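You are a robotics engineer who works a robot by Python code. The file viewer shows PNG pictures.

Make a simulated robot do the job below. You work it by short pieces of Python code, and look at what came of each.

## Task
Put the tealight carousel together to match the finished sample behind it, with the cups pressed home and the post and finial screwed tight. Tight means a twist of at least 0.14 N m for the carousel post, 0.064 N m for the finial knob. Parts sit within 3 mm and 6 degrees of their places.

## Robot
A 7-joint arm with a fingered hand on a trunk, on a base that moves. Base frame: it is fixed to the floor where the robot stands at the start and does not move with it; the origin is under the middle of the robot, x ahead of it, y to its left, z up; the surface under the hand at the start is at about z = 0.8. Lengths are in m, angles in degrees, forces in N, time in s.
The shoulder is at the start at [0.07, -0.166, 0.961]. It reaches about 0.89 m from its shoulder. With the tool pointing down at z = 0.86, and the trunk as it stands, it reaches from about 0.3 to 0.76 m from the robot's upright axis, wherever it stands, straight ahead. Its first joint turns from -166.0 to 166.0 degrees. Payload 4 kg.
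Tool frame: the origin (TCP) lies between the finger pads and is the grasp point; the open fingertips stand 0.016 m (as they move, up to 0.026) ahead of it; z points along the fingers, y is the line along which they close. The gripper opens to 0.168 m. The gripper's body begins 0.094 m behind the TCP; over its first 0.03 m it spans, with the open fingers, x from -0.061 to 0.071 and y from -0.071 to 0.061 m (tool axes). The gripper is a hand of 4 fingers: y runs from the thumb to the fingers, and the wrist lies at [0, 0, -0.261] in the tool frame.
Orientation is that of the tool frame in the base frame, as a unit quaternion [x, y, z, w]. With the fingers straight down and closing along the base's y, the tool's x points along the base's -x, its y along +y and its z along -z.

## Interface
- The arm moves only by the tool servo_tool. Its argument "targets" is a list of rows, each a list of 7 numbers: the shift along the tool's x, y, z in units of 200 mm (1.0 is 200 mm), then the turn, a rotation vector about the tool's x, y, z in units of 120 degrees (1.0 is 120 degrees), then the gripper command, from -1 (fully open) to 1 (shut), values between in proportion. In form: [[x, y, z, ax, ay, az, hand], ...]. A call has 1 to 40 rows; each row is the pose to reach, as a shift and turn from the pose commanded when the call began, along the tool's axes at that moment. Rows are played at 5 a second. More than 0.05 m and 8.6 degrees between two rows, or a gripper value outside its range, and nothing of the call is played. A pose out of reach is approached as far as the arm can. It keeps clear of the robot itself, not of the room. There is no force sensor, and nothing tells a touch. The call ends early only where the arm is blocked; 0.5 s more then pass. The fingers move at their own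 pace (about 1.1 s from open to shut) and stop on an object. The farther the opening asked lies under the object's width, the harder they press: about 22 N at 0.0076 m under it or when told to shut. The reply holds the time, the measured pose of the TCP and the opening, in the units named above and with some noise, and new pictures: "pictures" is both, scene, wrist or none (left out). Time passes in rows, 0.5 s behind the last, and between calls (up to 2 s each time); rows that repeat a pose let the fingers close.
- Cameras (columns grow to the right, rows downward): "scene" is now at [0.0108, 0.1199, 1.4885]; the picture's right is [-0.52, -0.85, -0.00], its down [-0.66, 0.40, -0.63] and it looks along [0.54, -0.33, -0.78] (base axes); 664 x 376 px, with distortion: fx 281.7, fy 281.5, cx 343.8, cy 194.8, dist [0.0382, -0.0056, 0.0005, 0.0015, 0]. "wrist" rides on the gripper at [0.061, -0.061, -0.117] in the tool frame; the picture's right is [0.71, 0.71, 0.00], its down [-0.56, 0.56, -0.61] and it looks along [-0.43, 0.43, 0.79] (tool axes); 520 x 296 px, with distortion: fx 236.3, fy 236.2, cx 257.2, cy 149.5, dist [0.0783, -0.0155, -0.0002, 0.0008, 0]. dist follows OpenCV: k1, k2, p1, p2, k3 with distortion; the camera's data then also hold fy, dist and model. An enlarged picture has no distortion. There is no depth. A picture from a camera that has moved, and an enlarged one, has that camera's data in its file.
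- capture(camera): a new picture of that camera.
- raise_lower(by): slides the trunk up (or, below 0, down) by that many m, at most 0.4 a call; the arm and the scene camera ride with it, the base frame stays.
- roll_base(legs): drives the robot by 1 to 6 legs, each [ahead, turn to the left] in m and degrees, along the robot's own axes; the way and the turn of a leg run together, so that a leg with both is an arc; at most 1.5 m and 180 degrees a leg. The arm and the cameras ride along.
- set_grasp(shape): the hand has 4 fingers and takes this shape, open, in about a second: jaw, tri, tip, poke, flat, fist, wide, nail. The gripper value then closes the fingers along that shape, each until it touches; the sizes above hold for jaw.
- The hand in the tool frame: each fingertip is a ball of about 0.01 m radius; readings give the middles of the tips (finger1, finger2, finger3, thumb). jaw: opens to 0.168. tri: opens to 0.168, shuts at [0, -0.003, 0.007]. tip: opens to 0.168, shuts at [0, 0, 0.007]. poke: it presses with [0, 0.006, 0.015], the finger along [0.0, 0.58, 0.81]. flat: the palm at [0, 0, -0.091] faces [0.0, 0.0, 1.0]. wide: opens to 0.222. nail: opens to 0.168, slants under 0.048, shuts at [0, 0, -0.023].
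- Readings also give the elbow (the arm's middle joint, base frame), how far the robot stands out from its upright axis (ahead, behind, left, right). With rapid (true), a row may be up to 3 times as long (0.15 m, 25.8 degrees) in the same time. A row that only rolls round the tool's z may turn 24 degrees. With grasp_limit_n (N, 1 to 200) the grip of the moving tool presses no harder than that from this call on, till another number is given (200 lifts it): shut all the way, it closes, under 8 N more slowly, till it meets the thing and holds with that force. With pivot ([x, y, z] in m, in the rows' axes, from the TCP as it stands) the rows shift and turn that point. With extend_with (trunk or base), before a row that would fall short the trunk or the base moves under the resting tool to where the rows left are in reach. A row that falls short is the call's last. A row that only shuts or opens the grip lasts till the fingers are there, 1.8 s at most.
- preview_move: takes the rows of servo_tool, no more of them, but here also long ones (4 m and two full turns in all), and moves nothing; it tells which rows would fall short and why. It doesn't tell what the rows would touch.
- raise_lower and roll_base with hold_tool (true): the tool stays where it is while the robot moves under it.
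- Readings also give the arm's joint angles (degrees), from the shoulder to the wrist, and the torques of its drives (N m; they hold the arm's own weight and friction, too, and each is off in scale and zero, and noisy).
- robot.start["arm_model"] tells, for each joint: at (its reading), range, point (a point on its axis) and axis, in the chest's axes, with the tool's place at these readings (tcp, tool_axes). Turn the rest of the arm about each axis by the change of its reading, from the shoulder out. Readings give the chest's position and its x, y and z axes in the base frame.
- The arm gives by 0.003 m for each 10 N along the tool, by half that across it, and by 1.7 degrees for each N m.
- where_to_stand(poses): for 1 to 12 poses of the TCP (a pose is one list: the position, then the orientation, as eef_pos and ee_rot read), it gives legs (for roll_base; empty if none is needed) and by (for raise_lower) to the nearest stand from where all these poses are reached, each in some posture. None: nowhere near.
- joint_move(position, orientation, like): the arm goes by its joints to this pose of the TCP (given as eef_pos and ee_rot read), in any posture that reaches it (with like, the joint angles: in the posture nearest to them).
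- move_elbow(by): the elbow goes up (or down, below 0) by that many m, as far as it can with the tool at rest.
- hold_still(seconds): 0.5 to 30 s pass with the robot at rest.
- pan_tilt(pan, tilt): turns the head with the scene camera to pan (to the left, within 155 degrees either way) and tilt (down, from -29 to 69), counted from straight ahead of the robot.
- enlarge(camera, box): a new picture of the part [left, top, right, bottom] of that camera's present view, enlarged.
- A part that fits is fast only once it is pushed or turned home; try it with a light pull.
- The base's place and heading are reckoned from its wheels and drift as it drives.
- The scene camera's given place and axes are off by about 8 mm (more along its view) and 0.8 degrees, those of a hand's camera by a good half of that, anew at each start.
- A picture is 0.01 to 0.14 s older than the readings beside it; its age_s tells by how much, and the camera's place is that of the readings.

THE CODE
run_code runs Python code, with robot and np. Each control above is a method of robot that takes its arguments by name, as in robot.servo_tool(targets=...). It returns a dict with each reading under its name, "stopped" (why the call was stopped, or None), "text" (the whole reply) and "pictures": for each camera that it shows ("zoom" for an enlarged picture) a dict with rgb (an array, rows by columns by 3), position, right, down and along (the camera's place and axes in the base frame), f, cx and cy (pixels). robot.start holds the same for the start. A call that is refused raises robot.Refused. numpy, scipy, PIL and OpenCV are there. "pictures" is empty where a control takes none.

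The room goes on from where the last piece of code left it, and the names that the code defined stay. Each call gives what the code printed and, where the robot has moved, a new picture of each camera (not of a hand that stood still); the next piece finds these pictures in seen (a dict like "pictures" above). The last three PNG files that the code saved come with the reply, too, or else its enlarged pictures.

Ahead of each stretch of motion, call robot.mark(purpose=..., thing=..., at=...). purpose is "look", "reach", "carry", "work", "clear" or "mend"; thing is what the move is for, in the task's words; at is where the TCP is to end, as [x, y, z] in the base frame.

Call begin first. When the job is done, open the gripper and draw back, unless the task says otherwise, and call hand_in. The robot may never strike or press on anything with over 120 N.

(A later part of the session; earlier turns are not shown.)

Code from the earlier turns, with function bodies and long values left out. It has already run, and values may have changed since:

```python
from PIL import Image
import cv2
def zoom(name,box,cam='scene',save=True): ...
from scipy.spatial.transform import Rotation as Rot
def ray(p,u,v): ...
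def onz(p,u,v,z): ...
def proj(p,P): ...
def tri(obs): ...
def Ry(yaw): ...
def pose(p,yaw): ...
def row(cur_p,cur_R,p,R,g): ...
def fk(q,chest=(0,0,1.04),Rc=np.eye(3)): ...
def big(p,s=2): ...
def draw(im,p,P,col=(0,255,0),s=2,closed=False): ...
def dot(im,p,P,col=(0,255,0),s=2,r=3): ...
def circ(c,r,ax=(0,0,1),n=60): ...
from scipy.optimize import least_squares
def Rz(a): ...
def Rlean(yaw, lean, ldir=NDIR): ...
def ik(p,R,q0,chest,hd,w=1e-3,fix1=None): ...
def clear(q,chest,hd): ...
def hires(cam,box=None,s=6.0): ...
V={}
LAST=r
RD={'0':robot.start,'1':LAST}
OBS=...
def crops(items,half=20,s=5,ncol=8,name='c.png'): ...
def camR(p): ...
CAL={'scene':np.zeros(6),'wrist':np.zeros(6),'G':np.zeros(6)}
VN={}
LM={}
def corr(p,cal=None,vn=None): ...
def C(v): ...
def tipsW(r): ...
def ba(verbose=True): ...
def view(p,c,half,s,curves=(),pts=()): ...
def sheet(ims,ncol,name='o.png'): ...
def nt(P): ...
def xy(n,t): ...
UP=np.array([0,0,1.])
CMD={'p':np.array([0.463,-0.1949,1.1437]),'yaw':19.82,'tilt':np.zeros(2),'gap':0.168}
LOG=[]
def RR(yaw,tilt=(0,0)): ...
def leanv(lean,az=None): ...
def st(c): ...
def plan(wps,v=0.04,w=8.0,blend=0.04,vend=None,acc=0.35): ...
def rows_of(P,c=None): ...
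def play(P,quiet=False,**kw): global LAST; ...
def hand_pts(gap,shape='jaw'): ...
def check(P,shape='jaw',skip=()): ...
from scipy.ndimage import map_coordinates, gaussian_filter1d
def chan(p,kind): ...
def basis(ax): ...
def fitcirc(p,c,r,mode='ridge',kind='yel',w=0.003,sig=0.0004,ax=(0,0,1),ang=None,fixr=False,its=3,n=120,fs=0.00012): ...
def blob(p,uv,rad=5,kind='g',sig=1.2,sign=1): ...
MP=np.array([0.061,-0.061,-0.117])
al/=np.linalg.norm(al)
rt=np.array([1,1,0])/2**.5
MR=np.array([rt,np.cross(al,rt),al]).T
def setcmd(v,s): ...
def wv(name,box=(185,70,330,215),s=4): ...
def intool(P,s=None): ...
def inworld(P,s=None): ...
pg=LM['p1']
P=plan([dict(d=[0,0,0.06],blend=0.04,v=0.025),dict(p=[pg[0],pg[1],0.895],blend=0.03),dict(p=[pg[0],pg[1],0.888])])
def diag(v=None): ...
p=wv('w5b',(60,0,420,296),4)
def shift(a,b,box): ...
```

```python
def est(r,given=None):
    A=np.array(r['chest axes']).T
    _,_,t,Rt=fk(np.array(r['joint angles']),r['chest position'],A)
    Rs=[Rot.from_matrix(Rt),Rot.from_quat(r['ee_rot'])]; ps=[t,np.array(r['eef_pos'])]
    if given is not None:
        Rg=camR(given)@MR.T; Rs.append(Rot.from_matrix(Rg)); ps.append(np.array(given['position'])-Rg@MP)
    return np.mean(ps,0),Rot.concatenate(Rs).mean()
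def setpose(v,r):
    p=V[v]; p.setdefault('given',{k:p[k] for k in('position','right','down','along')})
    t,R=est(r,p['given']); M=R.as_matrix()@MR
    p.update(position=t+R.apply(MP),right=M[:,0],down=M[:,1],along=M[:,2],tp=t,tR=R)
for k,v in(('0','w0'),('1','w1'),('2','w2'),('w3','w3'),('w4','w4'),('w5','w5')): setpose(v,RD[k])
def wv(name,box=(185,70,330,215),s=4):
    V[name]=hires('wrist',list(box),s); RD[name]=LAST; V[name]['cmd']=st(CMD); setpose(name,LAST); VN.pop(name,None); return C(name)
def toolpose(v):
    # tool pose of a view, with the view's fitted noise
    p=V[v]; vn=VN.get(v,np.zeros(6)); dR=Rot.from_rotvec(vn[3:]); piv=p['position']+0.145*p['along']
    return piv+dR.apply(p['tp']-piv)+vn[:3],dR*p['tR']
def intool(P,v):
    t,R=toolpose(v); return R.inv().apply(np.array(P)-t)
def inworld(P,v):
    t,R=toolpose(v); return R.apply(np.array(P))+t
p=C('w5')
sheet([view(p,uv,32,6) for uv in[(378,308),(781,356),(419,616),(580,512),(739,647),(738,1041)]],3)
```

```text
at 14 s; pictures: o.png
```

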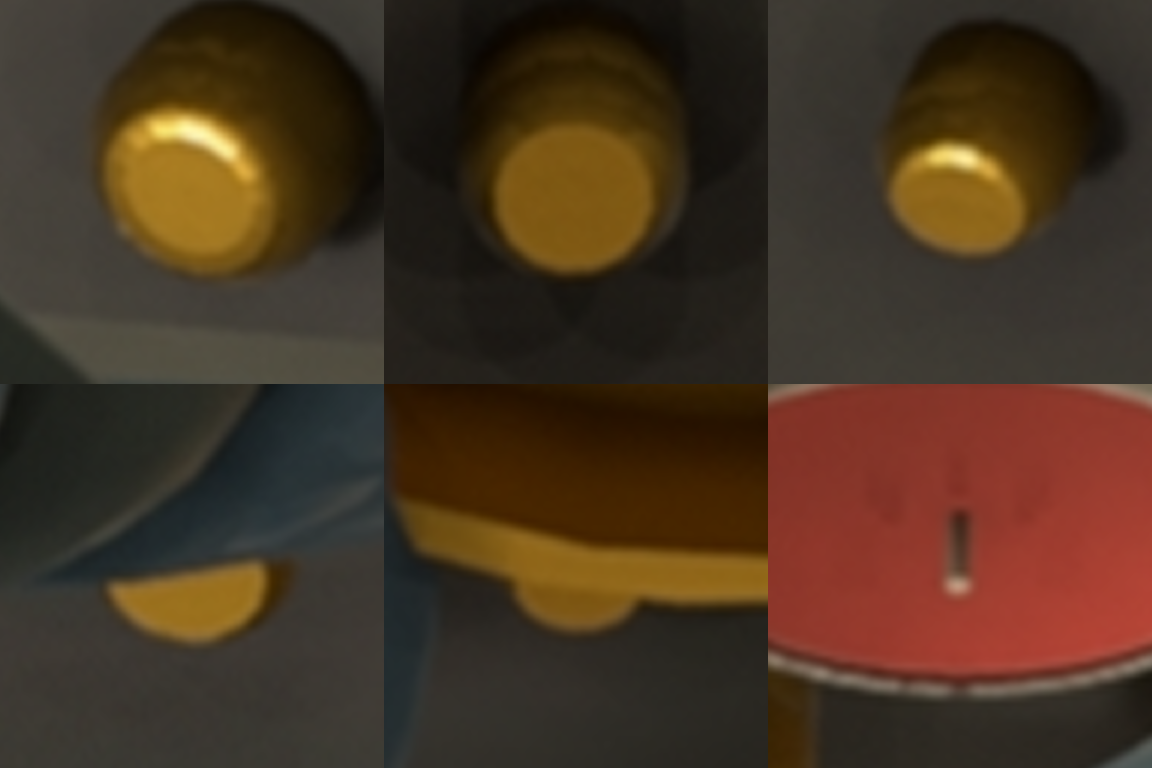

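```python
OBS['w5']=dict(p4=(377.5,308.8),p1=(780.7,357),p3=(418.5,618.2),sl=(737.7,1042.5))
c3,_,_=fitcirc(C('w3'),LM['c1'],0.0208); OBS['w3']=dict(c1=tuple(proj(C('w3'),c3)[0]))
# fingertip symmetry: the tool axis at the tips lies midway between the left and right pads
def _sym(cal,cs,lm):
    c=cal['wrist']; R=MR@Rot.from_rotvec(c[3:]).as_matrix(); o=MP+MR@c[:3]
    x=R.T@(np.array([0,0,0.005])-o); return (x[0]/x[2]-SYMX)/0.002
SYMX=((696+837)/2*0.5+(714+828)/2*0.5-V['w5']['cx'])/V['w5']['f']; print(SYMX)
EXTRA=[_sym]
ba()
def edges(p,c,r,ax=(0,0,1),kind='yel',w=0.0007,sig=0.00015,n=120,mode='abs',mask=None,thr=0.25):
    im=chan(p,kind); u,v,ax=basis(ax); ds=np.arange(-w-3*sig,w+3*sig,0.00002); out=[];S=[]
    for a in np.linspace(0,2*np.pi,n,endpoint=False):
        d=u*np.cos(a)+v*np.sin(a); tg=np.cross(ax,d); pr=0
        for o in(-0.0003,0,0.0003):
            uv=proj(p,c+np.outer(r+ds,d)+tg*o); pr=pr+map_coordinates(im,[uv[:,1],uv[:,0]],order=1,mode='nearest')
        uv=proj(p,c+np.outer(r+ds,d))
        if uv.min()<2 or uv[:,0].max()>im.shape[1]-3 or uv[:,1].max()>im.shape[0]-3: continue
        if mask is not None and map_coordinates(mask,[uv[:,1],uv[:,0]],order=0).max()>0: continue
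        if mode=='ridge': g=-gaussian_filter1d(pr,sig/0.00002,order=2)
        else:
            g=gaussian_filter1d(pr,sig/0.00002,order=1); g={'abs':np.abs(g),'up':g,'down':-g}[mode]
        g=np.where(np.abs(ds)<=w,g,-1e9); i=g.argmax()
        if abs(ds[i])>w-0.00004: continue
        out.append(uv[i]); S.append(g[i])
    S=np.array(S); out=np.array(out).reshape(-1,2)
    return out[S>thr*np.percentile(S,60)] if len(S) else out
def fmask(p):
    a=cv2.GaussianBlur(p['rgb'].astype(np.float32),(0,0),1.5); return cv2.dilate((a[...,2]>a[...,0]*1.08+2).astype(np.uint8),np.ones((5,5)))
def rays(p,uv):
    d=np.outer((uv[:,0]-p['cx'])/p['f'],p['right'])+np.outer((uv[:,1]-p['cy'])/p['f'],p['down'])+p['along']; return d
def radial(p,uv,c,ax):
    d=rays(p,uv); s=((c-p['position'])@ax)/(d@ax); return np.linalg.norm(p['position']+d*s[:,None]-c,axis=1)
def fitrings(p,c,rings,free='xyz',ax=(0,0,1),its=3,w=0.0008,fs=0.00008,sig=0.00015):
    # rings: (radius, height over c, channel, mode)
    c=np.array(c,float); ax=np.array(ax,float); m=fmask(p); rs=np.array([g[0] for g in rings])
    for it in range(its):
        E=[edges(p,c+ax*g[1],rs[i],ax,g[2],w if it==0 else min(w,0.0005),sig,mode=g[3],mask=m) for i,g in enumerate(rings)]
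        def un(x):
            a=ax+[x[3],x[4],0] if 't' in free else ax
            return c+x[:3]*[1,1,'z' in free],a/np.linalg.norm(a),rs+(x[5:] if 'r' in free else 0)
        def f(x):
            cc,a,r=un(x); return np.concatenate([radial(p,e,cc+a*g[1],a)-r[i] for i,(e,g) in enumerate(zip(E,rings))]+[x*1e-4])
        s=least_squares(f,np.zeros(5+len(rings)),loss='soft_l1',f_scale=0.0002,x_scale=1e-3); s=least_squares(f,s.x,loss='cauchy',f_scale=fs,x_scale=1e-3)
        c,ax,rs=un(s.x)
    res=s.fun[:-len(s.x)]; U=np.vstack(E); fitrings.U=U[np.abs(res)<2.5*fs]
    return c,ax,rs,(len(fitrings.U),len(U))
def showU(p,c,half,s,U,curves=()):
    im=view(p,c,half,s,curves); q=view.last
    for a in U:
        b=np.array([(a[0]-p['cx'])*s+q['cx'],(a[1]-p['cy'])*s+q['cy']]); cv2.circle(im,tuple(np.round(b*16).astype(int)),14,(0,255,0),-1,cv2.LINE_AA,4)
    return im
CUPR=[(0.0216,0,'yel','down'),(0.0200,0,'yel','up')]
ims=[]
for v in('w2','w3'):
    o=fitrings(C(v),LM['c1'],CUPR,'xyr'); print(v,o); ims.append(showU(C(v),o[0],180,2,fitrings.U))
CUPR=[(o[2][0],0,'yel','down'),(o[2][1],0,'yel','up')]
for v in('w4','w5'):
    g=inworld([0,0,0.0035],v); g,_,_=fitcirc(C(v),g,0.0208,fixr=True)
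    for fr in('xy','xyz','xyzt'):
        o=fitrings(C(v),g,CUPR,fr); print(v,fr,o,intool(o[0],v))
    ims.append(showU(C(v),o[0],180,2,fitrings.U))
sheet(ims,2)
```

```text
-0.008172211233261803
s0 rms px 0.19 max sfin 0.6 noise mm/deg [ 0.13 -0.08 -0.05] [-0.01 -0.01  0.  ]
s1 rms px 0.19 max p3 0.6 noise mm/deg [-0.12 -0.02 -0.09] [-0.  0. -0.]
w1 rms px 0.11 max fin 0.3 noise mm/deg [ 0.21 -0.    0.06] [-0.02  0.01 -0.05]
w0 rms px 0.14 max fin 0.3 noise mm/deg [-0.23  0.13  0.01] [ 0.04 -0.01 -0.01]
s2 rms px 0.25 max sfin 0.7 noise mm/deg [-0.03  0.05  0.12] [ 0.01  0.01 -0.  ]
w2 rms px 0.15 max t4 0.3 noise mm/deg [ 0.05  0.14 -0.09] [-0.02  0.01 -0.01]
w5 rms px 0.08 max p3 0.2 noise mm/deg [ 0.26 -0.43  0.09] [ 0.01 -0.01  0.02]
w3 rms px 0.05 max c1 0.1 noise mm/deg [-0.2   0.23 -0.11] [0. 0. 0.]
known s0 [ 6.2312 -1.14  ]
known s0 [-10.4436   1.3587]
known s0 [4.4495 3.2333]
known s1 [ 5.7074 -1.3863]
known s1 [-8.598  -1.2284]
scene [0.52 1.91 7.44] [-0.3  -0.7  -0.14] +- [1.99 1.47 1.99] [0.09 0.13 0.12]
wrist [ 1.25 -0.66  2.56] [-0.14 -0.02  0.49] +- [0.46 0.93 1.14] [0.08 0.11 0.16]
G [-0.42  0.88  0.  ] [-0.   -0.   -0.15] +- [0.95 0.95 0.4 ] [0.03 0.03 0.05]
c1 [ 0.7294 -0.0542  0.8168] [0.4 0.6 1.5]
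c2 [ 0.7446 -0.3113  0.8168] [1.  0.9 1.5]
c3 [ 0.701  -0.4027  0.8168] [1.1 1.  1.5]
c4 [ 0.6112 -0.4652  0.8168] [1.2 1.2 1.5]
fin [ 0.8149 -0.0813  0.8325] [0.8 0.8 1.5]
hub [ 0.6687 -0.2253  0.8355] [0.6 0.5 1.4]
p1 [0.5794 0.0597 0.8193] [0.4 0.6 1.4]
p2 [ 0.5445 -0.013   0.8193] [0.4 0.5 1.4]
p3 [0.472  0.022  0.8192] [0.5 0.6 1.4]
p4 [0.5069 0.0946 0.8193] [0.6 0.6 1.4]
post [ 0.6618 -0.1364  0.9937] [0.5 0.4 1.4]
sb [ 0.493  -0.2453  0.8412] [0.6 0.5 1.4]
sf [ 0.4096 -0.1675  0.8412] [0.6 0.6 1.4]
sfin [ 0.4515 -0.2063  1.0217] [0.5 0.5 1.3]
sl [ 0.4902 -0.1648  0.8412] [0.5 0.5 1.4]
sr [ 0.4124 -0.2479  0.8412] [0.7 0.7 1.4]
stud [0.5258 0.0409 0.8235] [0.5 0.5 1.4]
t1 [ 0.8511 -0.0251  0.8173] [0.8 0.9 1.5]
t2 [ 0.81   -0.1375  0.8174] [0.7 0.8 1.5]
t3 [ 0.7355 -0.1365  0.8174] [0.5 0.6 1.5]
t4 [ 0.6256 -0.3542  0.8173] [1.  0.8 1.5]
w2 (array([ 0.7293, -0.0542,  0.8168]), array([0., 0., 1.]), array([0.0217, 0.02  ]), (234, 239))
w3 (array([ 0.7294, -0.0542,  0.8168]), array([0., 0., 1.]), array([0.0218, 0.02  ]), (220, 221))
w4 xy (array([ 0.729 , -0.0541,  0.8183]), array([0., 0., 1.]), array([0.0218, 0.02  ]), (66, 106)) [ 0.0006 -0.0012  0.0035]
w4 xyz (array([ 0.7288, -0.055 ,  0.8173]), array([0., 0., 1.]), array([0.0218, 0.02  ]), (109, 110)) [ 0.0001 -0.0005  0.0045]
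w4 xyzt (array([ 0.7289, -0.0549,  0.8174]), array([ 0.0137, -0.006 ,  0.9999]), array([0.0218, 0.02  ]), (108, 108)) [ 0.0001 -0.0005  0.0044]
w5 xy (array([0.5767, 0.0594, 0.8839]), array([0., 0., 1.]), array([0.0218, 0.02  ]), (75, 115)) [ 0.0006 -0.0008  0.0035]
w5 xyz (array([0.5764, 0.059 , 0.8831]), array([0., 0., 1.]), array([0.0218, 0.02  ]), (111, 114)) [ 0.0002 -0.0005  0.0044]
w5 xyzt (array([0.5764, 0.0589, 0.883 ]), array([ 0.0124, -0.0024,  0.9999]), array([0.0218, 0.02  ]), (111, 112)) [ 0.0001 -0.0004  0.0045]
at 14 s; pictures: o.png
```

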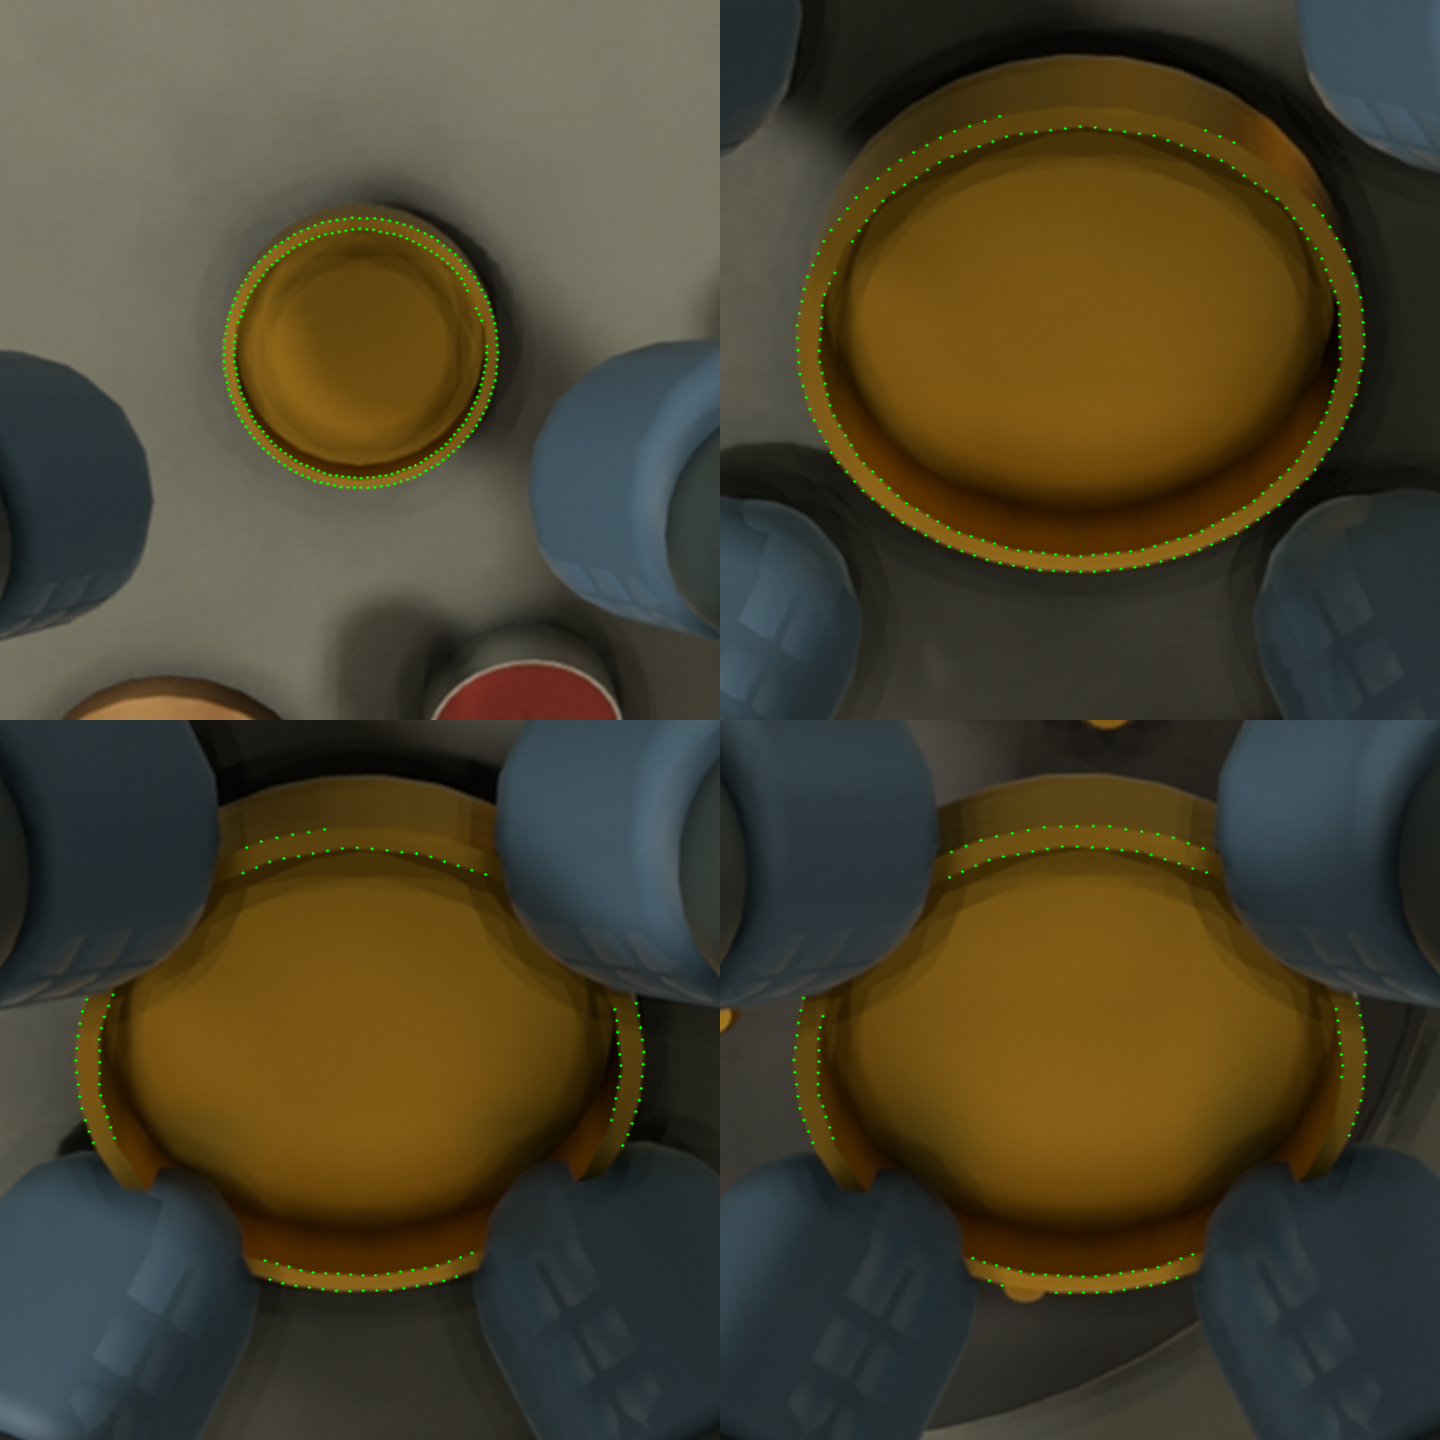

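```python
pc=np.mean([LM[k] for k in('p1','p2','p3','p4')],0); print(pc,LM['stud'],[np.linalg.norm(LM[k]-pc) for k in('p1','p2','p3','p4')])
ims=[]
for z in(0.812,):
  for v,half,s in(('w5',(400,360),1.7),('s1',(200,170),3.4)):
    c=np.array([pc[0],pc[1],z]); ims.append(view(v,c,half,s,[circ(c,0.084,n=90),circ(c-[0,0,0.002],0.086,n=90),circ(c-[0,0,0.012],0.086,n=90)]+[circ([*LM[k][:2],z],0.0035,n=16) for k in('p1','p2','p3','p4')]))
Image.fromarray(ims[0]).save('a.png');Image.fromarray(ims[1]).save('b.png')
```

```text
[0.5257 0.0408 0.8193] [0.5258 0.0409 0.8235] [np.float64(0.05692741192114954), np.float64(0.05698267328138946), np.float64(0.05691698737679937), np.float64(0.056901393422203114)]
at 14 s; pictures: a.png, b.png
```

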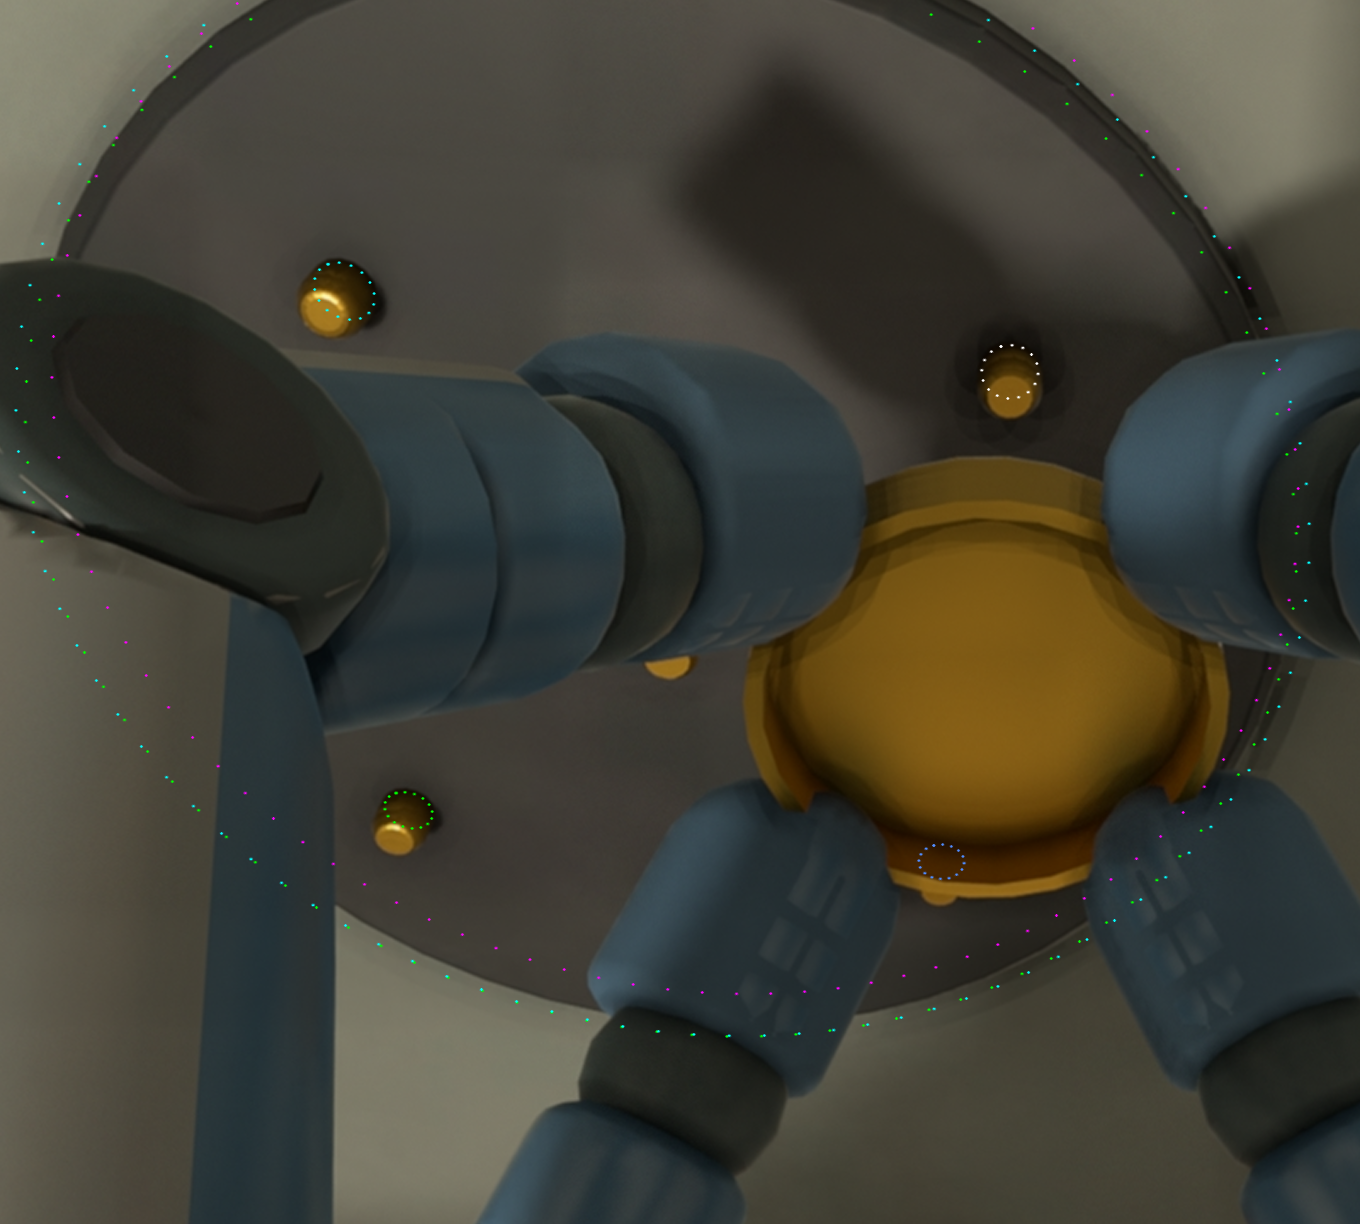

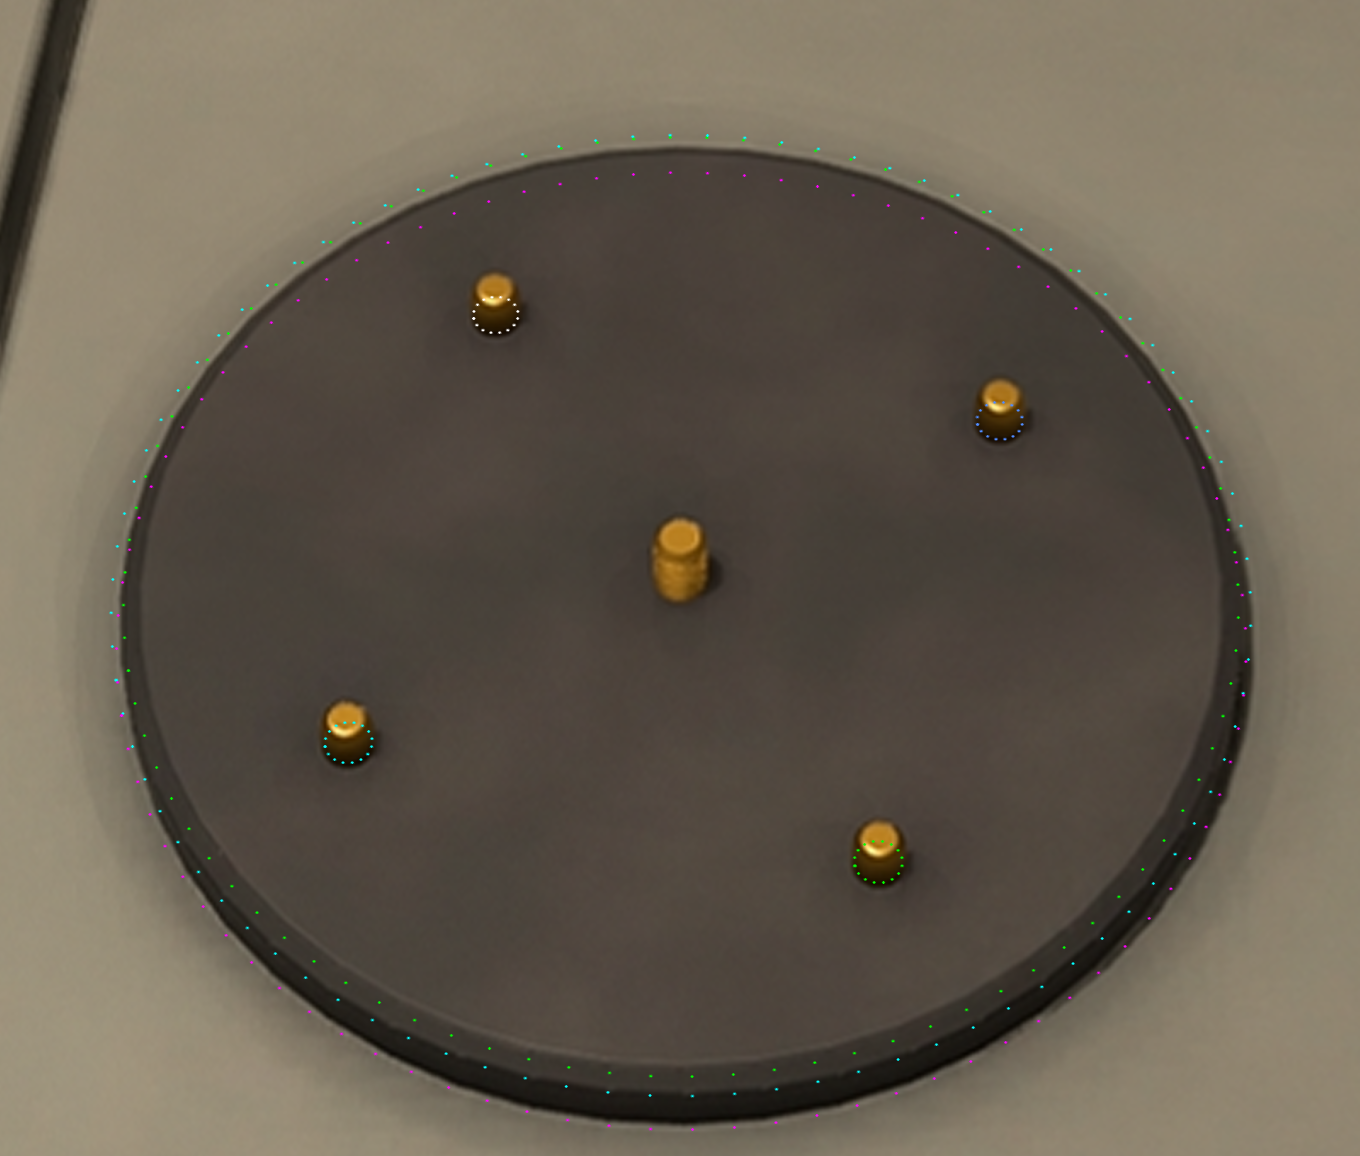

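```python
ZT=0.800; PLATE=pc[:2].copy(); ZP=0.812
for v in('w5','s1','w1'):
    print(v,fitrings(C(v),[*PLATE,ZP],[(0.0818,0,'gray','down')],'xyzr',w=0.0012,sig=0.0003,fs=0.00015), fitrings(C(v),[*PLATE,ZP],[(0.0818,0,'gray','down')],'xyr',w=0.0012,sig=0.0003,fs=0.00015))
    for k in('p1','p4','stud'): print(' ',k,LM[k],fitrings(C(v),LM[k],[(0.0028,0,'yel','down')],'xyr',w=0.0006,sig=0.0002) if not(v=='w5' and k=='stud') else '')
def resect(v,feats,pts=(),its=3,w=0.0015,show=None,sp=0.0007):
    vn=VN.get(v,np.zeros(6)).copy(); m=fmask(V[v]); d=np.radians(1)
    for it in range(its):
        p=corr(V[v],CAL,vn); E=[]
        for c,r,kind,mode in feats:
            E.append(edges(p,np.array(c),r,UP,kind,w if it==0 else 0.0006,0.0002,n=int(np.clip(r*3000,20,120)),mode=mode,mask=m,thr=0.4))
        def f(x):
            q=corr(V[v],CAL,x)
            return np.concatenate([(radial(q,e,np.array(F[0]),UP)-F[1])/0.0003 for e,F in zip(E,feats) if len(e)]+[(proj(q,P)[0]-uv)/0.7 for P,uv in pts]+[x/([sp]*3+[0.08*d]*3)])
        s=least_squares(f,vn,loss='soft_l1',x_scale=1e-3); s=least_squares(f,s.x,loss='cauchy',f_scale=0.7,x_scale=1e-3); vn=s.x
    VN[v]=vn; U=np.vstack(E); res=s.fun[:len(U)]; resect.U=U[np.abs(res)<1.0]
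    print('resect',v,(vn[:3]*1e3).round(2),np.degrees(vn[3:]).round(2),'inl',len(resect.U),'of',len(U),[len(e) for e in E])
    return C(v)
t,_=toolpose('w5'); o=fitrings(C('w5'),inworld([0.0002,-0.0005,0.0044],'w5'),CUPR,'xyz')
dv=np.array([*LM['p1'][:2],0.8193+0.002+0.0168])-o[0]; print(dv)
P=plan([dict(d=dv*[1,1,0.5],blend=0.01),dict(d=dv*[0,0,0.5])],v=0.02)
robot.mark(purpose='carry',thing='cup',at=[float(x) for x in CMD['p']+dv])
r=play(P)
p=wv('w6',(100,0,420,260),4); diag('w6')
Image.fromarray(p['rgb']).save('a.png')
```

```text
w5 (array([0.604 , 0.1394, 1.0018]), array([0., 0., 1.]), array([0.]), (0, 0)) (array([0.526 , 0.0413, 0.812 ]), array([0., 0., 1.]), array([0.081]), (44, 44))
  p1 [0.5794 0.0597 0.8193] (array([0.5794, 0.0597, 0.8193]), array([0., 0., 1.]), array([0.0028]), (120, 120))
  p4 [0.5069 0.0946 0.8193] (array([0.507 , 0.0947, 0.8193]), array([0., 0., 1.]), array([0.0027]), (105, 120))
  stud [0.5258 0.0409 0.8235] 
s1 (array([0.0582, 0.1297, 1.5394]), array([0., 0., 1.]), array([0.0005]), (0, 0)) (array([0.5249, 0.041 , 0.812 ]), array([0., 0., 1.]), array([0.0813]), (120, 120))
  p1 [0.5794 0.0597 0.8193] (array([0.5789, 0.0598, 0.8193]), array([0., 0., 1.]), array([0.0028]), (117, 120))
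  p4 [0.5069 0.0946 0.8193] (array([0.5064, 0.0947, 0.8193]), array([0., 0., 1.]), array([0.0028]), (116, 120))
  stud [0.5258 0.0409 0.8235] (array([0.5255, 0.0408, 0.8235]), array([0., 0., 1.]), array([0.003]), (112, 120))
w1 (array([ 0.4253, -0.2709,  1.2572]), array([0., 0., 1.]), array([0.0002]), (0, 0)) (array([0.5255, 0.0402, 0.812 ]), array([0., 0., 1.]), array([0.0812]), (87, 89))
  p1 [0.5794 0.0597 0.8193] (array([0.5792, 0.0592, 0.8193]), array([0., 0., 1.]), array([0.0028]), (120, 120))
  p4 [0.5069 0.0946 0.8193] (array([0.5068, 0.0941, 0.8193]), array([0., 0., 1.]), array([0.0027]), (120, 120))
  stud [0.5258 0.0409 0.8235] (array([0.5257, 0.0408, 0.8235]), array([0., 0., 1.]), array([0.0031]), (120, 120))
[ 0.003   0.0007 -0.045 ]
t 15.4 rows 4 cmd [0.5815 0.0588 0.843 ] -153.1 err mm [-1.7 -0.  -0.8] deg [-0.14  0.08  0.14] gap 0.045 stopped None
  q [21.0, -6.7, 17.7, 135.2, 0.1, 27.3, 68.4] tau [-0.25, 0.1, -8.38, -5.37, -0.05, -0.05, 0.06] chest z 1.1028
  tips [[0.0282, -0.0003, 0.0047], [0.0002, 0.0268, 0.0051], [-0.0273, 0.0003, 0.005], [-0.0002, -0.028, 0.0052]]
fk-cmd [-1.1  0.  -0.8] read-cmd [-1.7 -0.  -0.8] cam-cmd [-0.8 -0.6 -0.3] [0.06 0.02 0.04]
at 15 s; pictures: scene, wrist, a.png
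```

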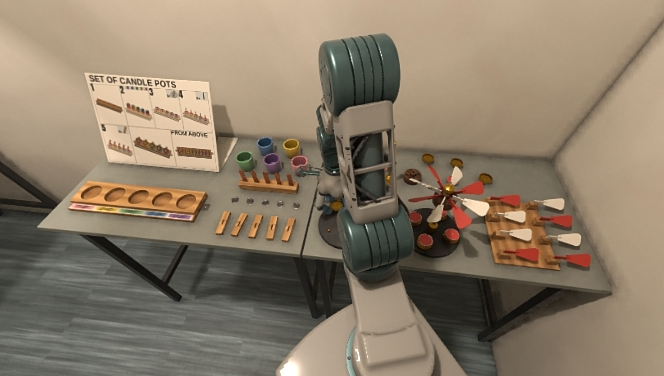

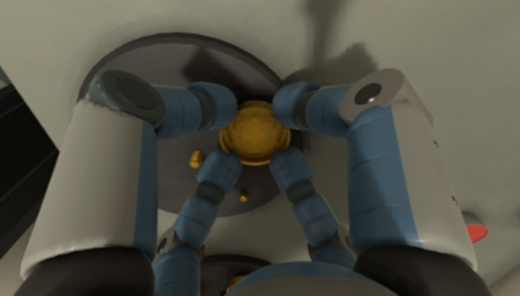

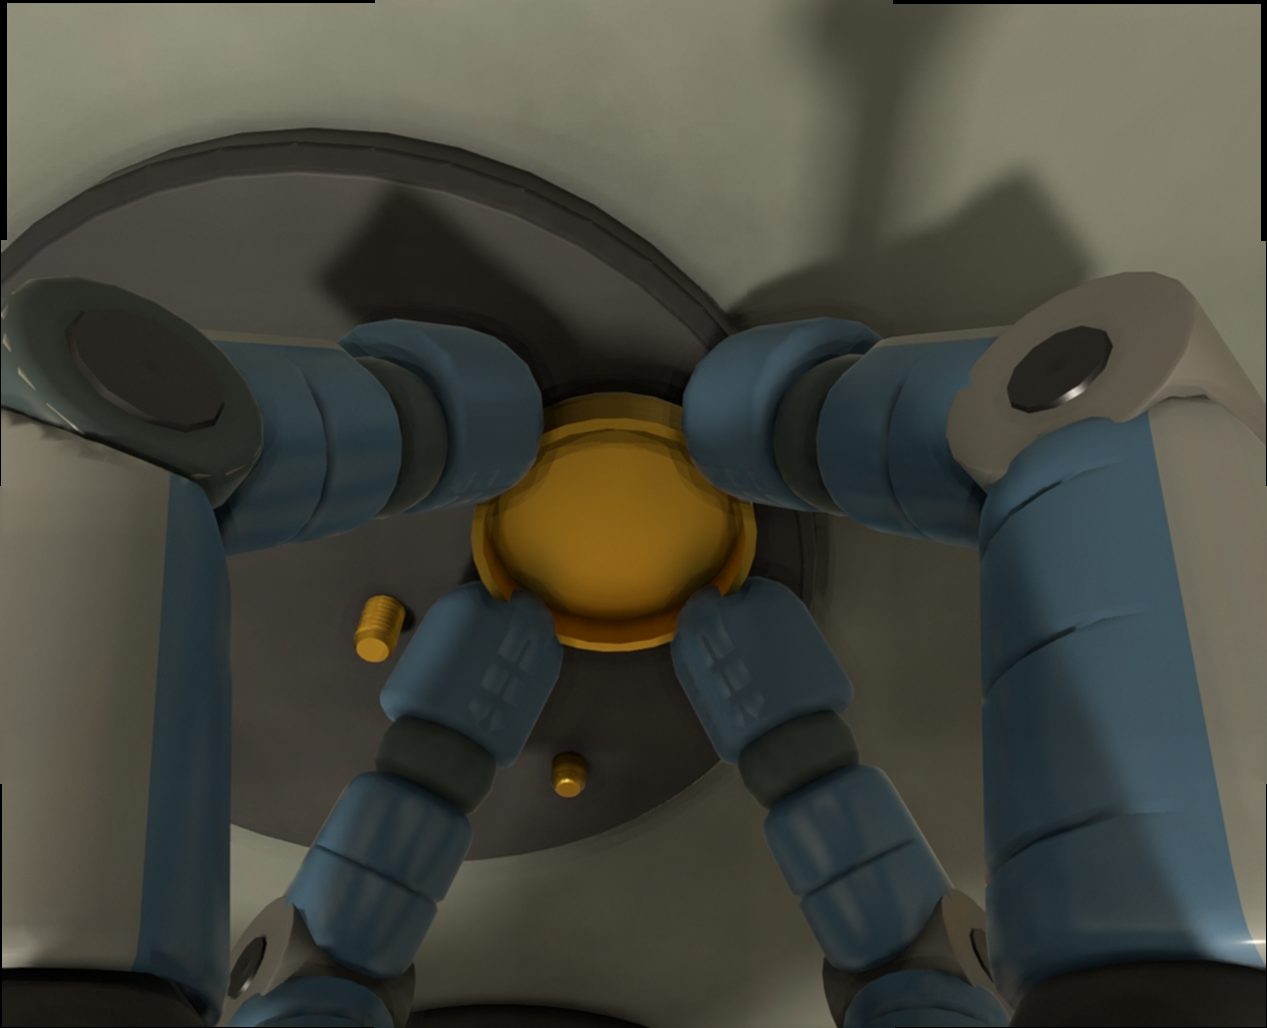

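```python
ZP=0.8112
PEG={k:np.array([*LM[k][:2],0.8193]) for k in('p1','p2','p3','p4')}; STUD=np.array([*PLATE,0.8235])
SEATED={}
def platefeats(skip=()):
    F=[([*PLATE,ZP],0.0813,'gray','down'),(STUD-[0,0,0.0002],0.0030,'yel','down')]
    F+=[(PEG[k]-[0,0,0.0005],0.00278,'yel','down') for k in PEG if k not in skip and k not in SEATED]
    return F
def cupnow(v,g=(0,0,0.0044)):
    p=C(v); c,_,_=fitcirc(p,inworld(g,v),0.0209,fixr=True,w=0.002); o=fitrings(p,c,CUPR,'xyz'); U=fitrings.U; o2=fitrings(p,o[0],CUPR,'xyzt')
    print('cup',o[0],'in tool',intool(o[0],v),'tilt deg',np.degrees(o2[1][:2]).round(1),o[3]); fitrings.U=U; return o[0]
p=resect('w6',platefeats(['p1','p4','p3'])); cc=cupnow('w6'); print('offset mm',((cc-PEG['p1'])*1e3).round(2))
sheet([showU(p,(560,500),(420,400),1.4,np.vstack([resect.U,fitrings.U]))],1)
```

```text
resect w6 [-0.01 -0.22 -0.19] [-0.03 -0.01 -0.02] inl 61 of 65 [30, 16, 19]
cup [0.5796 0.0589 0.8376] in tool [ 0.0002 -0.0006  0.0043] tilt deg [ 0.8 -0.2] (108, 111)
offset mm [ 0.17 -0.8  18.28]
at 15 s; pictures: o.png
```

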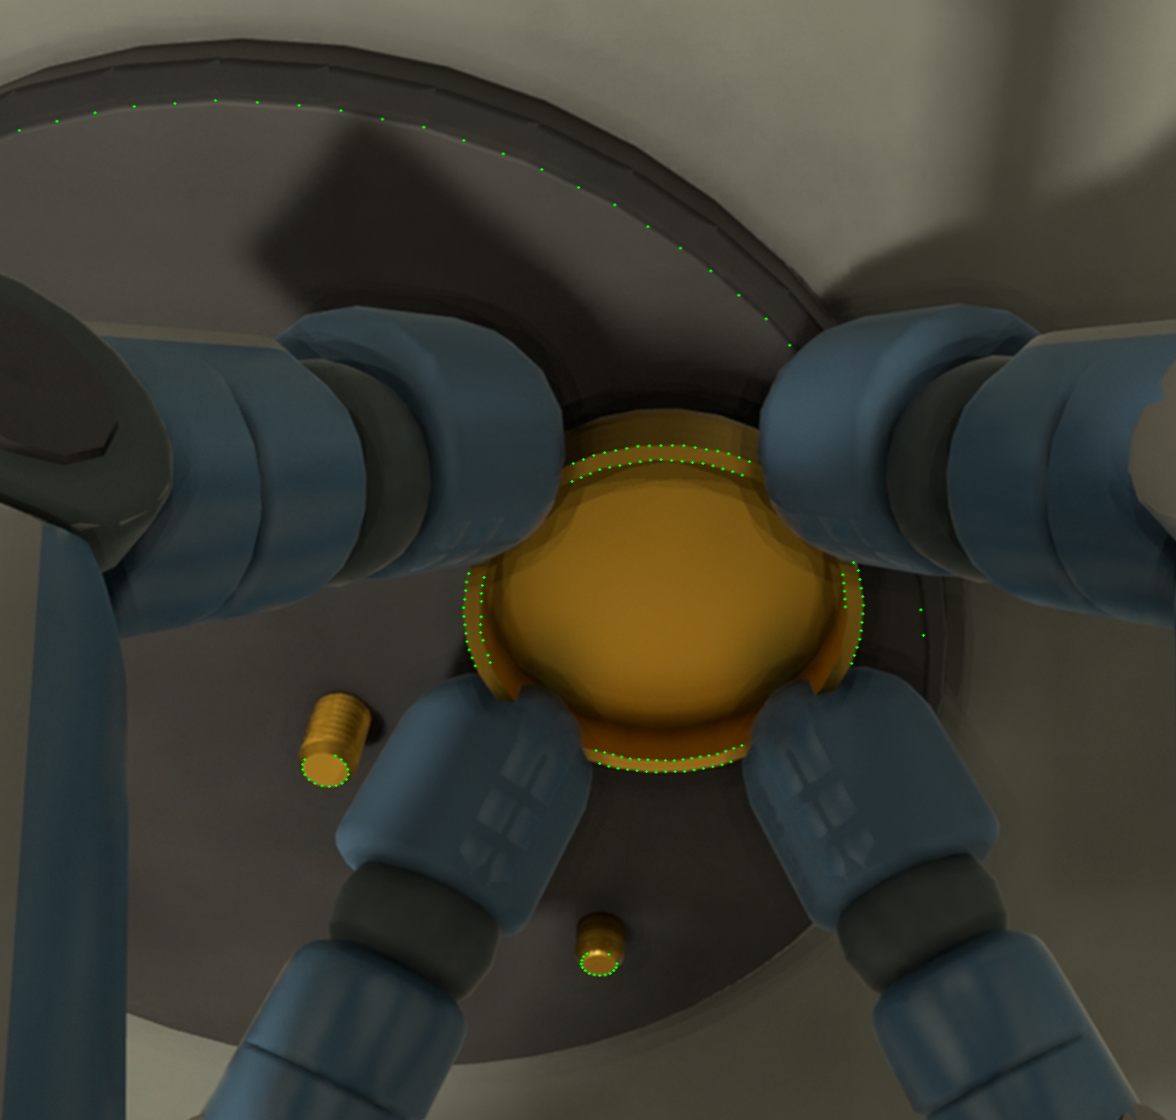

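```python
def force(r=None,ref=None):
    r=r or LAST; A=np.array(r['chest axes']).T; pts,axs,t,_=fk(np.array(r['joint angles']),r['chest position'],A)
    J=np.array([np.cross(axs[i],t-pts[i]) for i in range(7)]); dt=np.array(r['joint torques'])-ref['joint torques']
    F=np.linalg.lstsq(J[:6],-dt[:6],rcond=None)[0]; return F.round(1)
REF=LAST
s=st(CMD); P=[]
for u,dz in((0.7,-0.0005),(1,-0.002),(1,-0.005),(1,-0.008),(1,-0.011),(1,-0.0136)):
    a=s.copy(); a[:3]+=np.array([-0.0001,0.0007,0])*u+[0,0,dz]; P.append(a)
robot.mark(purpose='work',thing='cup',at=[float(x) for x in P[-1][:3]])
r=play(np.array(P)); print(force(ref=REF))
p=wv('w7',(100,0,420,260),4); diag('w7')
p=resect('w7',platefeats(['p1','p4','p3'])); cc=cupnow('w7'); print('offset mm',((cc-PEG['p1'])*1e3).round(2))
for v in('w5','s1'):
    print('sample cup',fitrings(C(v),[*LM['sl'][:2],0.8285],CUPR[:1],'xyz',w=0.001,sig=0.0003))
sheet([showU(p,(560,500),(420,400),1.4,np.vstack([resect.U,fitrings.U]))],1)
```

```text
t 16.8 rows 6 cmd [0.5814 0.0595 0.8294] -153.1 err mm [-2.2 -1.   3. ] deg [-0.11 -0.03  0.14] gap 0.0452 stopped None
  q [20.8, -6.6, 19.9, 135.1, 0.2, 25.1, 68.4] tau [-0.24, 0.24, -6.31, -5.98, 0.04, -0.8, -0.05] chest z 1.103
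  tips [[0.0267, -0.0001, 0.006], [-0.0002, 0.0262, 0.0048], [-0.0273, 0.0003, 0.005], [-0.0002, -0.028, 0.0052]]
[-4.1 -0.1 11. ]
fk-cmd [-0.5 -0.6  3.2] read-cmd [-2.2 -1.   3. ] cam-cmd [-0.6 -0.1 -0.4] [ 0.02  0.   -0.01]
resect w7 [-0.03  0.21  0.15] [-0.03 -0.01 -0.02] inl 58 of 60 [28, 13, 19]
cup [0.5794 0.0595 0.8289] in tool [ 0.0001 -0.0007  0.0035] tilt deg [0.2 0.2] (103, 105)
offset mm [ 0.03 -0.22  9.64]
sample cup (array([ 0.4905, -0.1637,  0.8297]), array([0., 0., 1.]), array([0.0218]), (40, 48))
sample cup (array([ 0.4883, -0.1637,  0.832 ]), array([0., 0., 1.]), array([0.0218]), (76, 85))
at 17 s; pictures: scene, wrist, o.png
```

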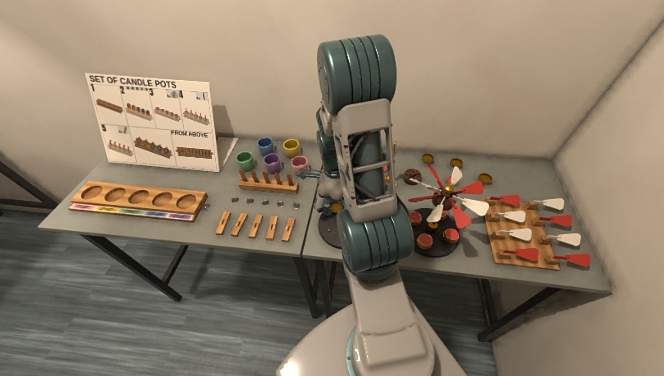

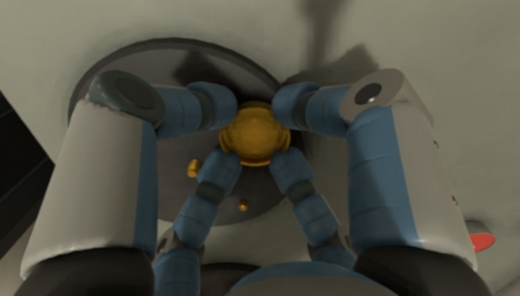

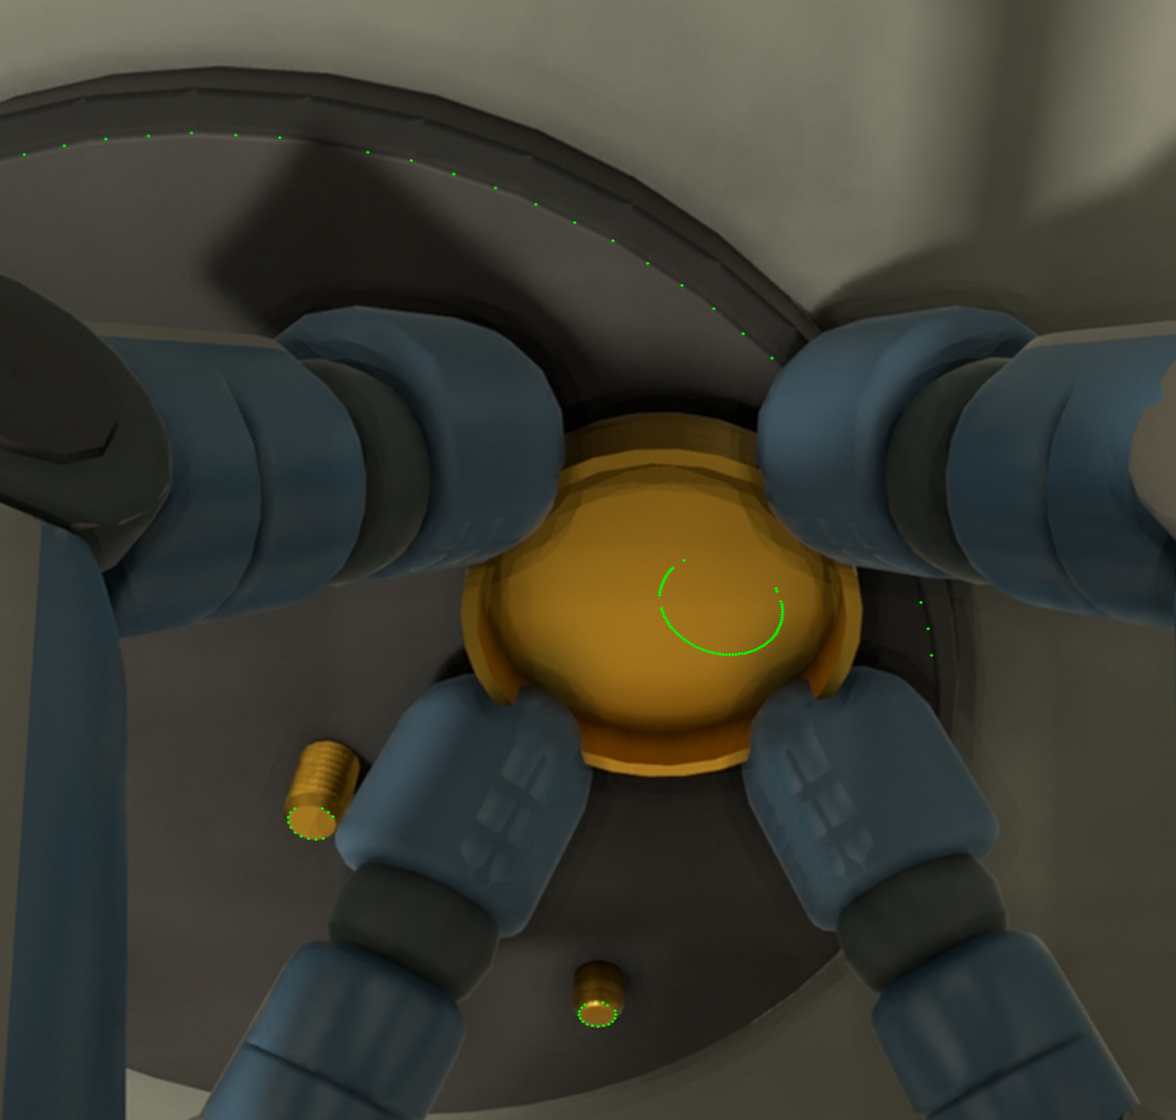

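```python
for v,k in(('w5','sl'),('s1','sl'),('s1','sf'),('s0','sl'),('s0','sf'),('s0','sr'),('w0','sr'),('w0','sf'),('s2','sr')):
    p=C(v); o=fitrings(p,[*LM[k][:2],0.8295],[(0.0217,0,'yel','down')],'xy',w=0.0012,sig=0.0003); d=o[0]-p['position']; s=((LM[k][:2]-p['position'][:2])@d[:2])/(d[:2]@d[:2]); print(v,k,(p['position']+s*d),o[3])
def setpose(v,r,loaded=False):
    p=V[v]; p.setdefault('given',{k:p[k] for k in('position','right','down','along')})
    t,R=est(r,None if loaded else p['given']); M=R.as_matrix()@MR
    p.update(position=t+R.apply(MP),right=M[:,0],down=M[:,1],along=M[:,2],tp=t,tR=R)
def steps(ds,gaps=None,base=None):
    s=st(CMD) if base is None else base; P=[]
    for i,d in enumerate(ds):
        a=s.copy(); a[:3]+=[0,0,d] if np.isscalar(d) else d
        if gaps is not None: a[6]=gaps[i]
        P.append(a)
    return np.array(P)
r=play(steps([-0.002,-0.004,-0.006])); print(force(ref=REF))
p=wv('w8',(100,0,420,260),4); diag('w8')
p=resect('w8',platefeats(['p1','p4','p3']),w=0.003,its=4,sp=0.003); cc=cupnow('w8',(0,0,0.003)); print('offset mm',((cc-PEG['p1'])*1e3).round(2))
sheet([showU(p,(560,500),(420,400),1.4,np.vstack([resect.U,fitrings.U]))],1)
```

```text
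w5 sl [ 0.4901 -0.1648  0.829 ] (37, 43)
s1 sl [ 0.4901 -0.1649  0.8289] (69, 85)
s1 sf [ 0.4095 -0.1676  0.8289] (67, 79)
s0 sl [ 0.4902 -0.1648  0.8288] (73, 83)
s0 sf [ 0.4096 -0.1675  0.8288] (66, 71)
s0 sr [ 0.4123 -0.248   0.8288] (54, 67)
w0 sr [ 0.4123 -0.2479  0.8287] (54, 76)
w0 sf [ 0.4096 -0.1675  0.8286] (71, 79)
s2 sr [ 0.4123 -0.248   0.8292] (71, 79)
t 17.6 rows 3 cmd [0.5814 0.0595 0.8234] -153.1 err mm [-1.5 -1.6  8.6] deg [-0.17 -0.28  0.25] gap 0.0461 stopped None
  q [20.8, -6.5, 20.3, 135.0, 0.2, 24.7, 68.4] tau [-0.22, 0.38, -2.63, -3.35, -0.01, -1.24, -0.01] chest z 1.1035
  tips [[0.0267, -0.0001, 0.006], [-0.0002, 0.0262, 0.0048], [-0.0265, 0.0005, 0.0041], [0.0, -0.0284, 0.004]]
[-3.8  0.  24.8]
fk-cmd [-1.4 -1.3  8.5] read-cmd [-1.5 -1.6  8.6] cam-cmd [-0.7  0.5 -0.2] [0.09 0.03 0.02]
resect w8 [ 0.26  0.48 -0.33] [-0.02 -0.01 -0.02] inl 54 of 56 [25, 12, 19]
cup [0.5794 0.0595 0.829 ] in tool [-0.0001 -0.0008  0.0025] tilt deg [0.1 0.2] (103, 105)
offset mm [ 0.02 -0.19  9.67]
at 18 s; pictures: scene, wrist, o.png
```

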